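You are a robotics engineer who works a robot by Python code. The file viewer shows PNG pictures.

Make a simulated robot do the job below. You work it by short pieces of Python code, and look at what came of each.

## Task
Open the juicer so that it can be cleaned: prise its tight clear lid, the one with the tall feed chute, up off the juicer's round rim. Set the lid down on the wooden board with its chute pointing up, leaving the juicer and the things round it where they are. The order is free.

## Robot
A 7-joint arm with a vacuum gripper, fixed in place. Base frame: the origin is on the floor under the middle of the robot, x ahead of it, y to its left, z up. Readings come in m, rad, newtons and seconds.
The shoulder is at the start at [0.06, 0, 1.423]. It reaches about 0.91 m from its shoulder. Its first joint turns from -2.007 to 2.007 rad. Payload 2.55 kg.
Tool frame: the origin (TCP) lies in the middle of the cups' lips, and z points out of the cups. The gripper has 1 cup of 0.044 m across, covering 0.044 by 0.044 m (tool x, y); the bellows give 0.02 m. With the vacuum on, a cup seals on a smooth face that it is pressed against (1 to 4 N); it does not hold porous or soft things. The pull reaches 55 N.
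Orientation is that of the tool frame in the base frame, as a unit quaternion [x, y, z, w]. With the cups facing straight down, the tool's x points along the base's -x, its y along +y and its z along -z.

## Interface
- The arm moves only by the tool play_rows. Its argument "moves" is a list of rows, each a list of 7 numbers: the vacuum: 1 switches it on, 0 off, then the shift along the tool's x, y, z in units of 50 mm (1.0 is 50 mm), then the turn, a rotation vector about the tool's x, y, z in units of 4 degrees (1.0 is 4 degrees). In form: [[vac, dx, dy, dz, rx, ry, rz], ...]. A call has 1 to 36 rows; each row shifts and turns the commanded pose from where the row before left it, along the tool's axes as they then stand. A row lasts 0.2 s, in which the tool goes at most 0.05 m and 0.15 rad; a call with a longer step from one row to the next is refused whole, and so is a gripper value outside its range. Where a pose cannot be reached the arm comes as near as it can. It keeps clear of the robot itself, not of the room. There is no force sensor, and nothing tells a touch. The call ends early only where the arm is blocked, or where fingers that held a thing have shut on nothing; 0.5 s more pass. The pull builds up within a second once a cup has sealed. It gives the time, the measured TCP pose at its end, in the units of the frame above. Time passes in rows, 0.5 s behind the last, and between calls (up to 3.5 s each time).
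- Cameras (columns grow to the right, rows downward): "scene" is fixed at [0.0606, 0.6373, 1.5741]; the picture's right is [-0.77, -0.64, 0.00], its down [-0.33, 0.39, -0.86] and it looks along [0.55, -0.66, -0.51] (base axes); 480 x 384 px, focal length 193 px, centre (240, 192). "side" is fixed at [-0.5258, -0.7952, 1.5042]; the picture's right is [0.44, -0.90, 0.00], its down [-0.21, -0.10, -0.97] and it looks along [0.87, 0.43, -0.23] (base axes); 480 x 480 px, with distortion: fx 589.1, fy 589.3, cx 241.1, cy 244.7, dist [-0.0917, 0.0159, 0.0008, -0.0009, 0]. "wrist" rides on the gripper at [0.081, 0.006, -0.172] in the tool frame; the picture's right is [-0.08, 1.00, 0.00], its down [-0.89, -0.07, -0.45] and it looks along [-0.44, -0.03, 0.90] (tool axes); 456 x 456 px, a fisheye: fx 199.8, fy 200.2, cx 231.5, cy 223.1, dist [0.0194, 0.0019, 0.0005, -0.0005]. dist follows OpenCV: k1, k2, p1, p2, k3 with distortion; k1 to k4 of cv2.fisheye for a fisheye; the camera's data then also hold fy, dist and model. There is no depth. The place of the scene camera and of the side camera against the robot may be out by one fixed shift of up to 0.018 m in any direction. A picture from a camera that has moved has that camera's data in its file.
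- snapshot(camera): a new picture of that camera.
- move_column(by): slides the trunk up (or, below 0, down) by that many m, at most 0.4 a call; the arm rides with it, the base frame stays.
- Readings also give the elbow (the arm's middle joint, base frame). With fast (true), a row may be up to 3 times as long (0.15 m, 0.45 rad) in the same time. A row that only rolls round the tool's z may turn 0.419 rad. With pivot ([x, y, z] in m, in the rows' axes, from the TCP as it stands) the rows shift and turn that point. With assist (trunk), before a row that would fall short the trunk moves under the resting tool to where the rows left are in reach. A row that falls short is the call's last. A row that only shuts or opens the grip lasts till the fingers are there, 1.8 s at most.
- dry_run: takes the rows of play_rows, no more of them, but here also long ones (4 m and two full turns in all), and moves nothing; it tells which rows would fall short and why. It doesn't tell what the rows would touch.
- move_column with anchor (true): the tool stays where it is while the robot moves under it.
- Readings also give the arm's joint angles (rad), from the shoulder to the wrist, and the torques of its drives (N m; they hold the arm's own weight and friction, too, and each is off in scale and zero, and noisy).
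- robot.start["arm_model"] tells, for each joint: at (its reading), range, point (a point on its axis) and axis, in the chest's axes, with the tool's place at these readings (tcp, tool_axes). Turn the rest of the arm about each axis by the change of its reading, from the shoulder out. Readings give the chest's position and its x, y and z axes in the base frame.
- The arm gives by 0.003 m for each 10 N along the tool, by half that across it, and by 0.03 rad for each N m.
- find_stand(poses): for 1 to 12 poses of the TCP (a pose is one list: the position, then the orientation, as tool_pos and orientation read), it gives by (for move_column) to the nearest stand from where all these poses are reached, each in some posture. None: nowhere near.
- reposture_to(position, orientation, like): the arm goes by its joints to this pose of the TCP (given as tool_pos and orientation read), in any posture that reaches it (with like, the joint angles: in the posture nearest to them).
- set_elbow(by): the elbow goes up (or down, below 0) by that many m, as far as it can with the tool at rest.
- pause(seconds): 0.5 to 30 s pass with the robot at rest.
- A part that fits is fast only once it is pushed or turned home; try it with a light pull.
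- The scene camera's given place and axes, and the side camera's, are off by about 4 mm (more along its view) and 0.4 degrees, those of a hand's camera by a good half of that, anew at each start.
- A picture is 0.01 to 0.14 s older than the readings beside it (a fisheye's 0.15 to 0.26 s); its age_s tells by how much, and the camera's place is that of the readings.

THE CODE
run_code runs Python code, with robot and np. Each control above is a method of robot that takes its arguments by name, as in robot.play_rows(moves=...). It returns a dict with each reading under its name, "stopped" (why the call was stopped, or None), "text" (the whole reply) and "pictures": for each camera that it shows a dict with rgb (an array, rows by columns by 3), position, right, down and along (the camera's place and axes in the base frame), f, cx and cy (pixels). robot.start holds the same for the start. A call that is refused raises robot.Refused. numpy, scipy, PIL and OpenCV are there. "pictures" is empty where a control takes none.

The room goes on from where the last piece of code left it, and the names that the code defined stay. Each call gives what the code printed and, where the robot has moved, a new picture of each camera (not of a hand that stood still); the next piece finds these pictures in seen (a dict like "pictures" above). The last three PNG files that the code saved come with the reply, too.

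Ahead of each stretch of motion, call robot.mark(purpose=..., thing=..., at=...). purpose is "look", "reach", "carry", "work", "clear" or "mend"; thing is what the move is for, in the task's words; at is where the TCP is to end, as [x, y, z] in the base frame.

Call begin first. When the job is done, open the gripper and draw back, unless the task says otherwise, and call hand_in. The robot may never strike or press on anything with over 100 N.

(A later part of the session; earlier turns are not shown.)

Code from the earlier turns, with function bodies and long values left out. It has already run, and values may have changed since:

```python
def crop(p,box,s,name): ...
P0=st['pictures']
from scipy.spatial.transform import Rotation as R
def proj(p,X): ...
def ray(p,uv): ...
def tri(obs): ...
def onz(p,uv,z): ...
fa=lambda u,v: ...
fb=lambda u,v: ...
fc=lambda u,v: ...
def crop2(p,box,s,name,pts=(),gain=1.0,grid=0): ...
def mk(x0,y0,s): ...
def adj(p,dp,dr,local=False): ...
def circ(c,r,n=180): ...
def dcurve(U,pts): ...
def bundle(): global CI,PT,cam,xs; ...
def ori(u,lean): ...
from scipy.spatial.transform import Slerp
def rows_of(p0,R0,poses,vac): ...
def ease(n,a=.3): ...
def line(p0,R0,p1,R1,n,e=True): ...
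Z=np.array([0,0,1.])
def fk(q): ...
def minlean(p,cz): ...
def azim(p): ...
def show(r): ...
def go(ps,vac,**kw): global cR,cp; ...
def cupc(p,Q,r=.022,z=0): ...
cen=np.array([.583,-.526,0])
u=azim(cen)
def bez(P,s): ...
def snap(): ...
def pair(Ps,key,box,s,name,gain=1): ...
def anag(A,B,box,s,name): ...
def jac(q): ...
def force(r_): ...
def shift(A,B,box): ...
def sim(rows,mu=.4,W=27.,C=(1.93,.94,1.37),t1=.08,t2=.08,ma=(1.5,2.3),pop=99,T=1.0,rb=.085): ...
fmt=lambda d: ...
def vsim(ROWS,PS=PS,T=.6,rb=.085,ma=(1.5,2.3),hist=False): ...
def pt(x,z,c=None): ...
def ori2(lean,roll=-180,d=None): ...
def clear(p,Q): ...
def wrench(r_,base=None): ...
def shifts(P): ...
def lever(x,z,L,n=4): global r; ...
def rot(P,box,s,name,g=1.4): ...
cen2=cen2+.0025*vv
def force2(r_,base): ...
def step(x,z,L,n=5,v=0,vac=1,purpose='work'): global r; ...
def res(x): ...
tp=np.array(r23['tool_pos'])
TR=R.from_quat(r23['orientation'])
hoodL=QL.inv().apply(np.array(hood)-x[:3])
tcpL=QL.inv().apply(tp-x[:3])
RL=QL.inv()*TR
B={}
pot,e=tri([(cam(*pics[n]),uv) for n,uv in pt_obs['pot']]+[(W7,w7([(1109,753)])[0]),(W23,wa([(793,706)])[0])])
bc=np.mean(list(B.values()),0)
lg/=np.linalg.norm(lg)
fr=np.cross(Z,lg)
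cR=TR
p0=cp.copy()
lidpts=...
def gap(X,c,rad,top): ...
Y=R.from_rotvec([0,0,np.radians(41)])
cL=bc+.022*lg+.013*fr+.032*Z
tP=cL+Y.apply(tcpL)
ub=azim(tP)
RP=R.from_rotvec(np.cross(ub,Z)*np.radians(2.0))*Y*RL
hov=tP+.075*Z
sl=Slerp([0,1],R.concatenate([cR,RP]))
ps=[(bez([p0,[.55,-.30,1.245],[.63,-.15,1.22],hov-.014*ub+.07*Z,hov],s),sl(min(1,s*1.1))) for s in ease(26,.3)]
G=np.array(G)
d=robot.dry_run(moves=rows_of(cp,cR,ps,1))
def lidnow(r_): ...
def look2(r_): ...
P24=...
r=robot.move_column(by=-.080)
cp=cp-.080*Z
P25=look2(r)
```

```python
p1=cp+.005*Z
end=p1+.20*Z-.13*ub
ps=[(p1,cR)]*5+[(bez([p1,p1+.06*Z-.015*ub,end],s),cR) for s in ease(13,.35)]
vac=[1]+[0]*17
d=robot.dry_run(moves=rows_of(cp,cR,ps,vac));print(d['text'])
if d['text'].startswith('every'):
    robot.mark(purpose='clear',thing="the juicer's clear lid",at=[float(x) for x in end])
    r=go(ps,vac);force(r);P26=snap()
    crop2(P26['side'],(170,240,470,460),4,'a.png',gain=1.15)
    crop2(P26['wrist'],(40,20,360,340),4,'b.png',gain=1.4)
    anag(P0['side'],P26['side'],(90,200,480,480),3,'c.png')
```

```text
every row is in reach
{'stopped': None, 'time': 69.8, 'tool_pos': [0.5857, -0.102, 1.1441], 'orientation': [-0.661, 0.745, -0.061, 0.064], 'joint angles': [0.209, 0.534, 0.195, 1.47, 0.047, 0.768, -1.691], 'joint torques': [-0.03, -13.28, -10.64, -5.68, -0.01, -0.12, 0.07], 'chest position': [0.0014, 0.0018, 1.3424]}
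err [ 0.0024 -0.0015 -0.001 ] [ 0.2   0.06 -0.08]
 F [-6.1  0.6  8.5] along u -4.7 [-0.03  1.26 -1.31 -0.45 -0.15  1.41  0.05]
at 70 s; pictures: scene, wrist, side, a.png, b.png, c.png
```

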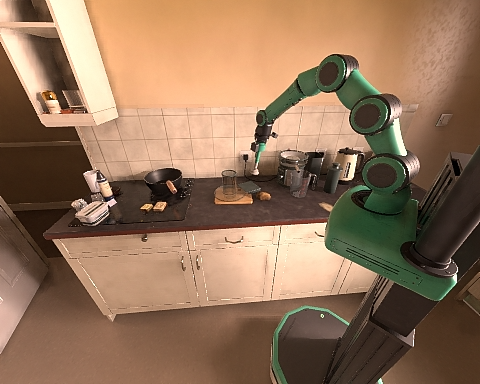

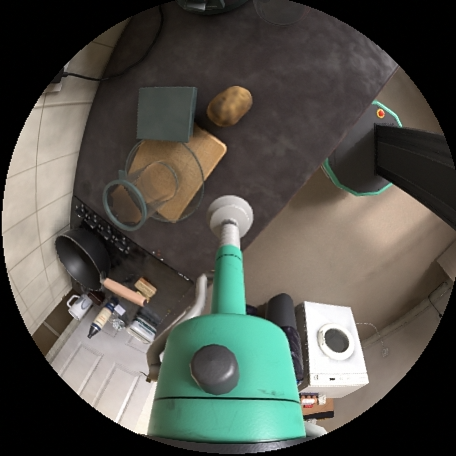

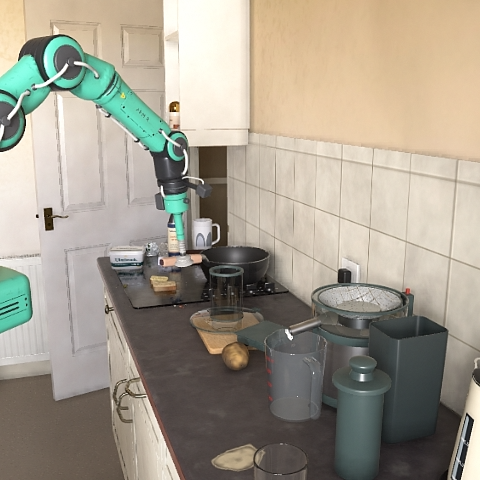

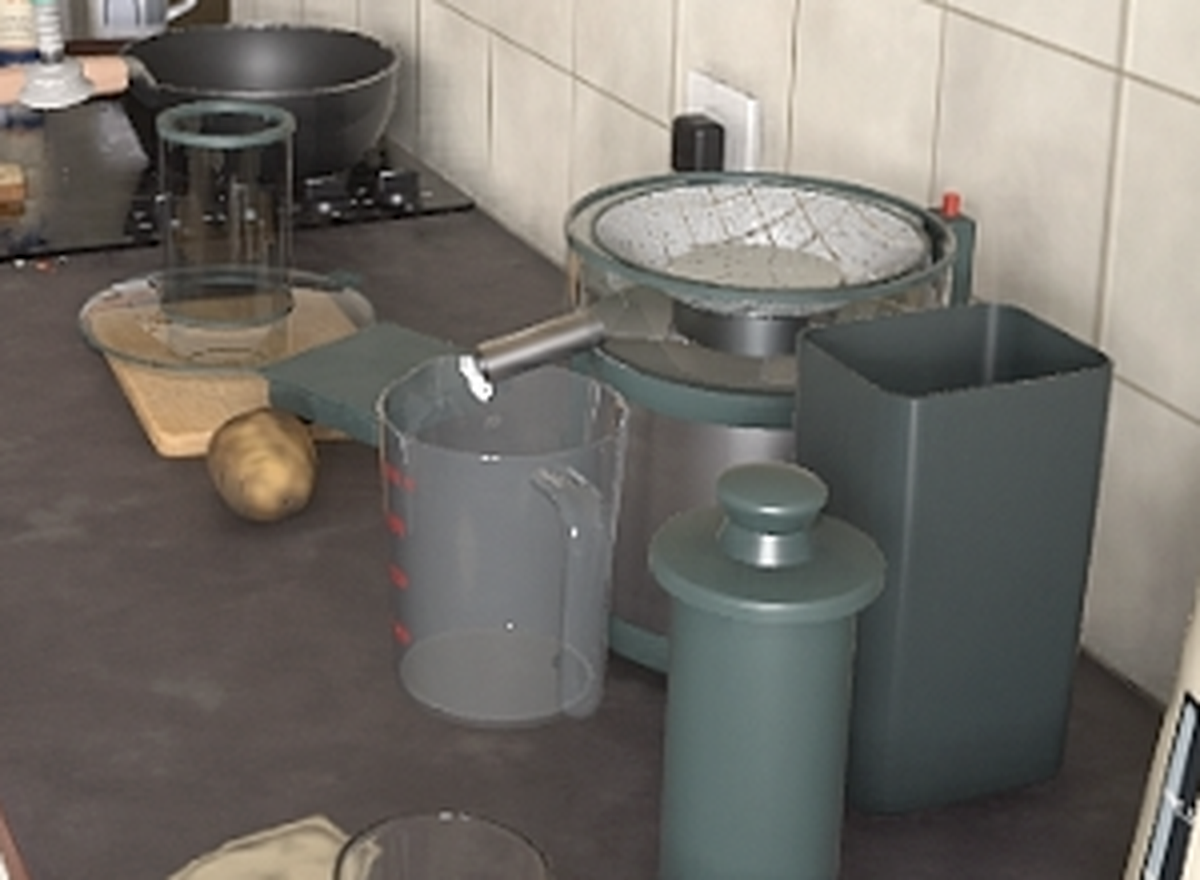

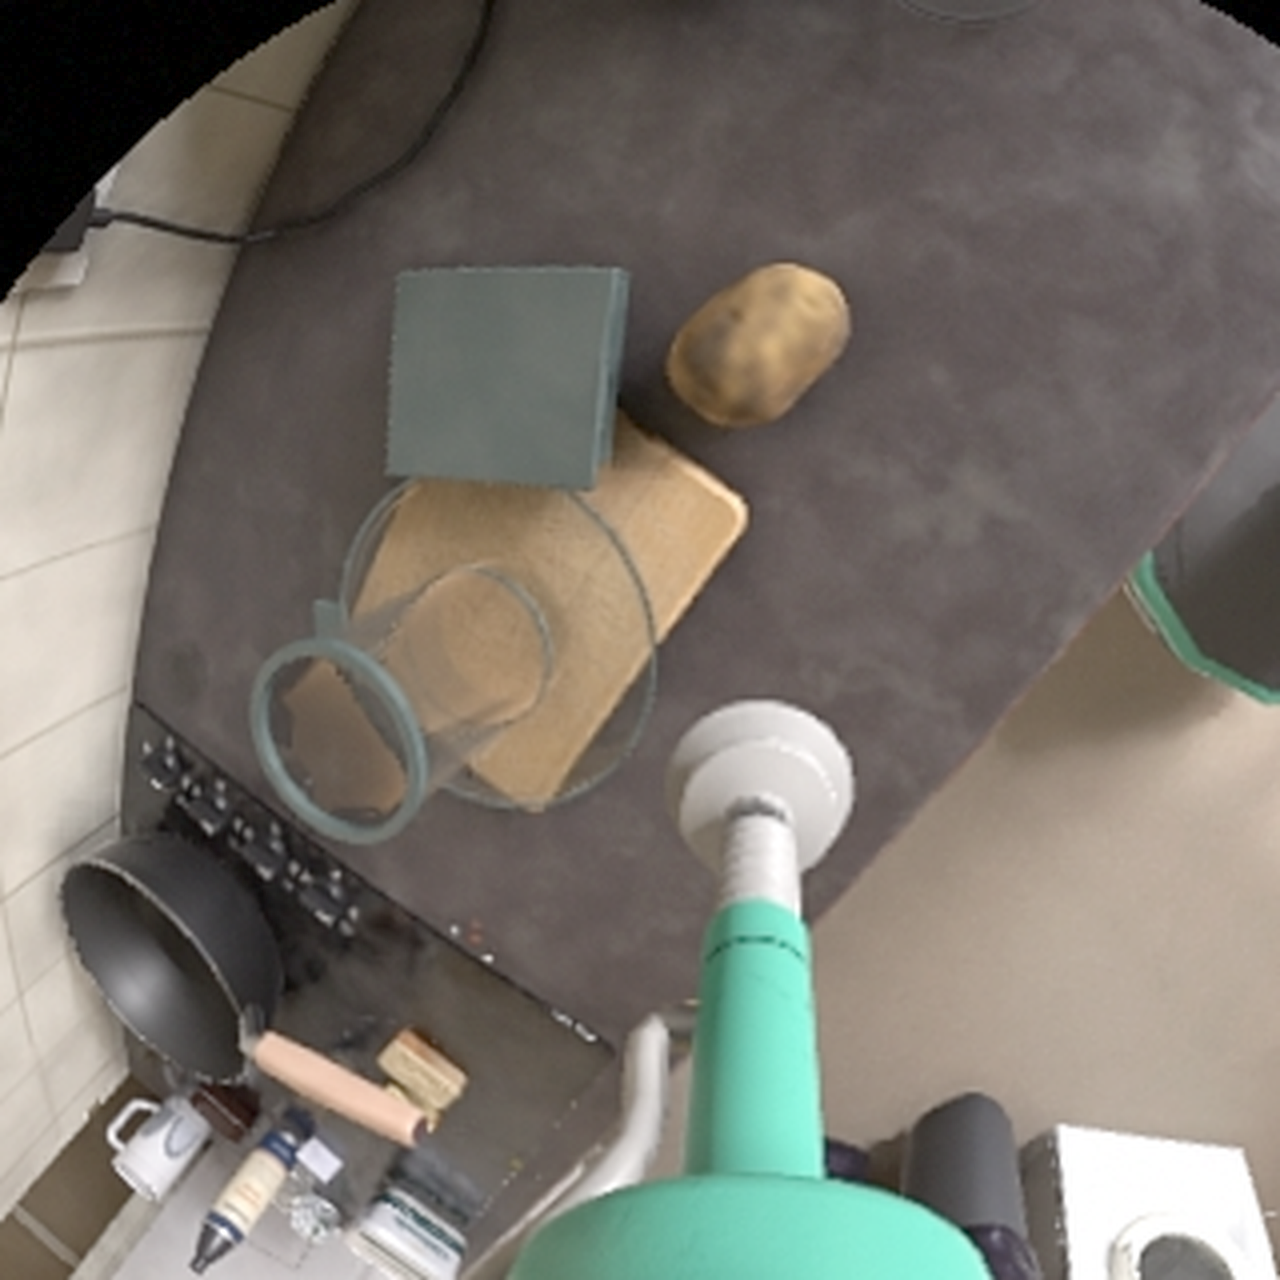

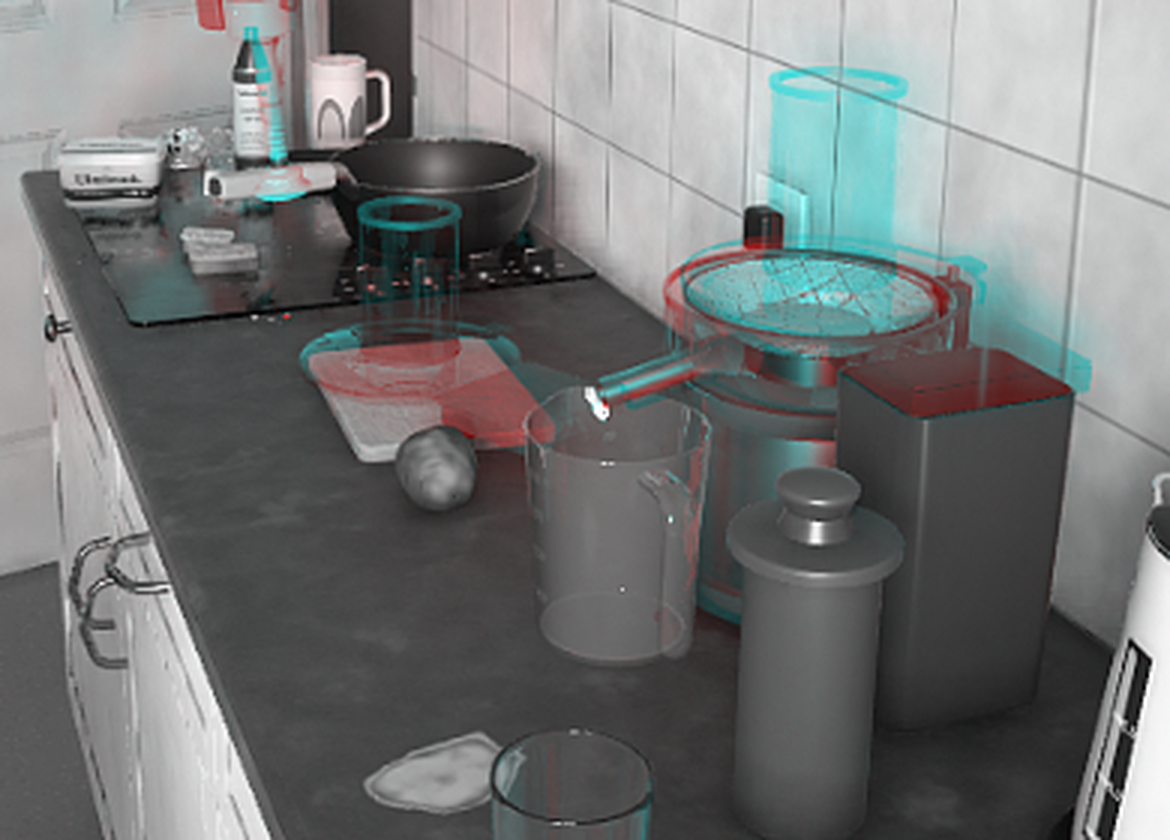

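```python
S26=cam('S',P26['side']);W26=cam('W',P26['wrist']);sa=mk(170,240,4);wa=mk(40,20,4)
t_,_=tri([(S26,sa([(226,124)])[0]),(W26,wa([(339,739)])[0])]);b_,_=tri([(S26,sa([(226,303)])[0]),(W26,wa([(472,646)])[0])])
print(t_.round(3),b_.round(3),'tilt',np.degrees(np.arccos((t_-b_)[2]/np.linalg.norm(t_-b_))).round(1),'from board centre',(b_-bc).round(3))
for k,b in {'jug':(264,340,280,410),'bin':(380,415,440,445),'pusher':(334,355,392,395),'potato':(222,350,250,372),'board':(204,340,222,356),'glass':(252,441,310,466),'spout tip':(294,326,304,337)}.items(): print(k,shift(P0['side'],P26['side'],b))
pair([P0,P26],'side',(245,430,325,480),7,'a.png',1.2)
pair([P0,P26],'scene',(270,140,345,205),8,'b.png',1.2)
```

```text
[ 0.774 -0.113  1.075] [ 0.778 -0.112  0.951] tilt 1.7 from board centre [0.012 0.022 0.033]
jug (0.0, 0.125, 0.74)
bin (0.0, 0.0, 1.0)
pusher (0.0, 0.0, 0.98)
potato (0.0, 0.0, 1.0)
board (0.0, 0.0, 1.0)
glass (0.0, 0.0, 0.96)
spout tip (-1.0, -3.0, 0.69)
at 70 s; pictures: a.png, b.png
```

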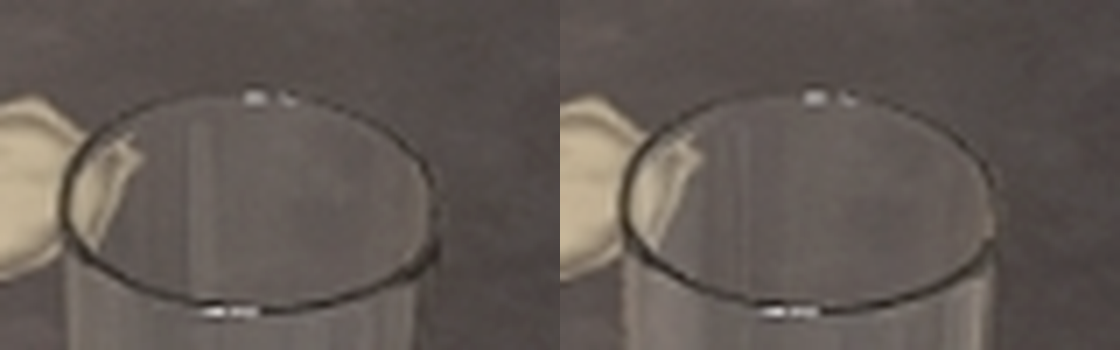

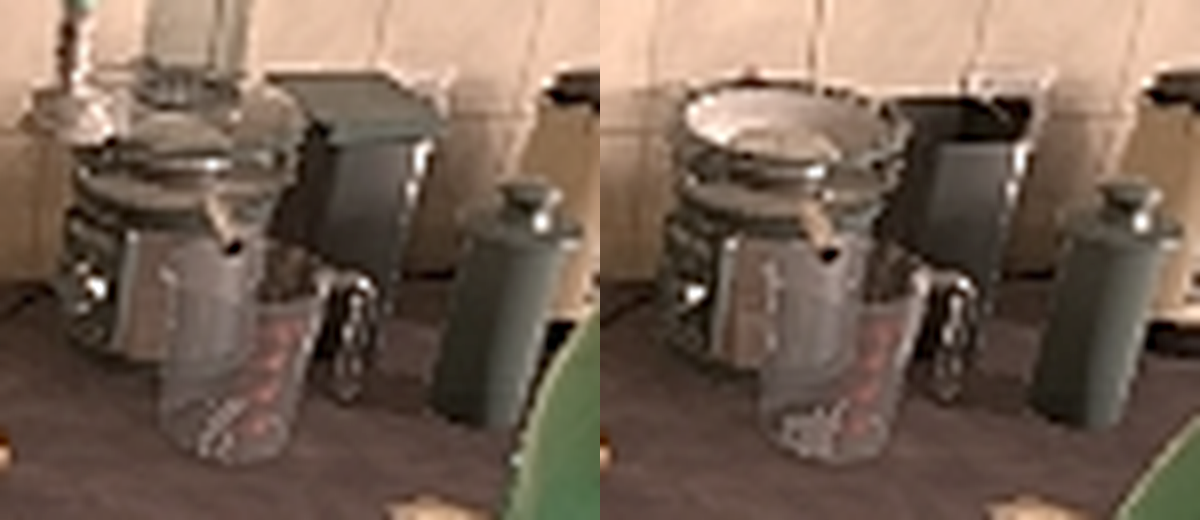

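Request:
hand_in()

```text
Handed in.
```

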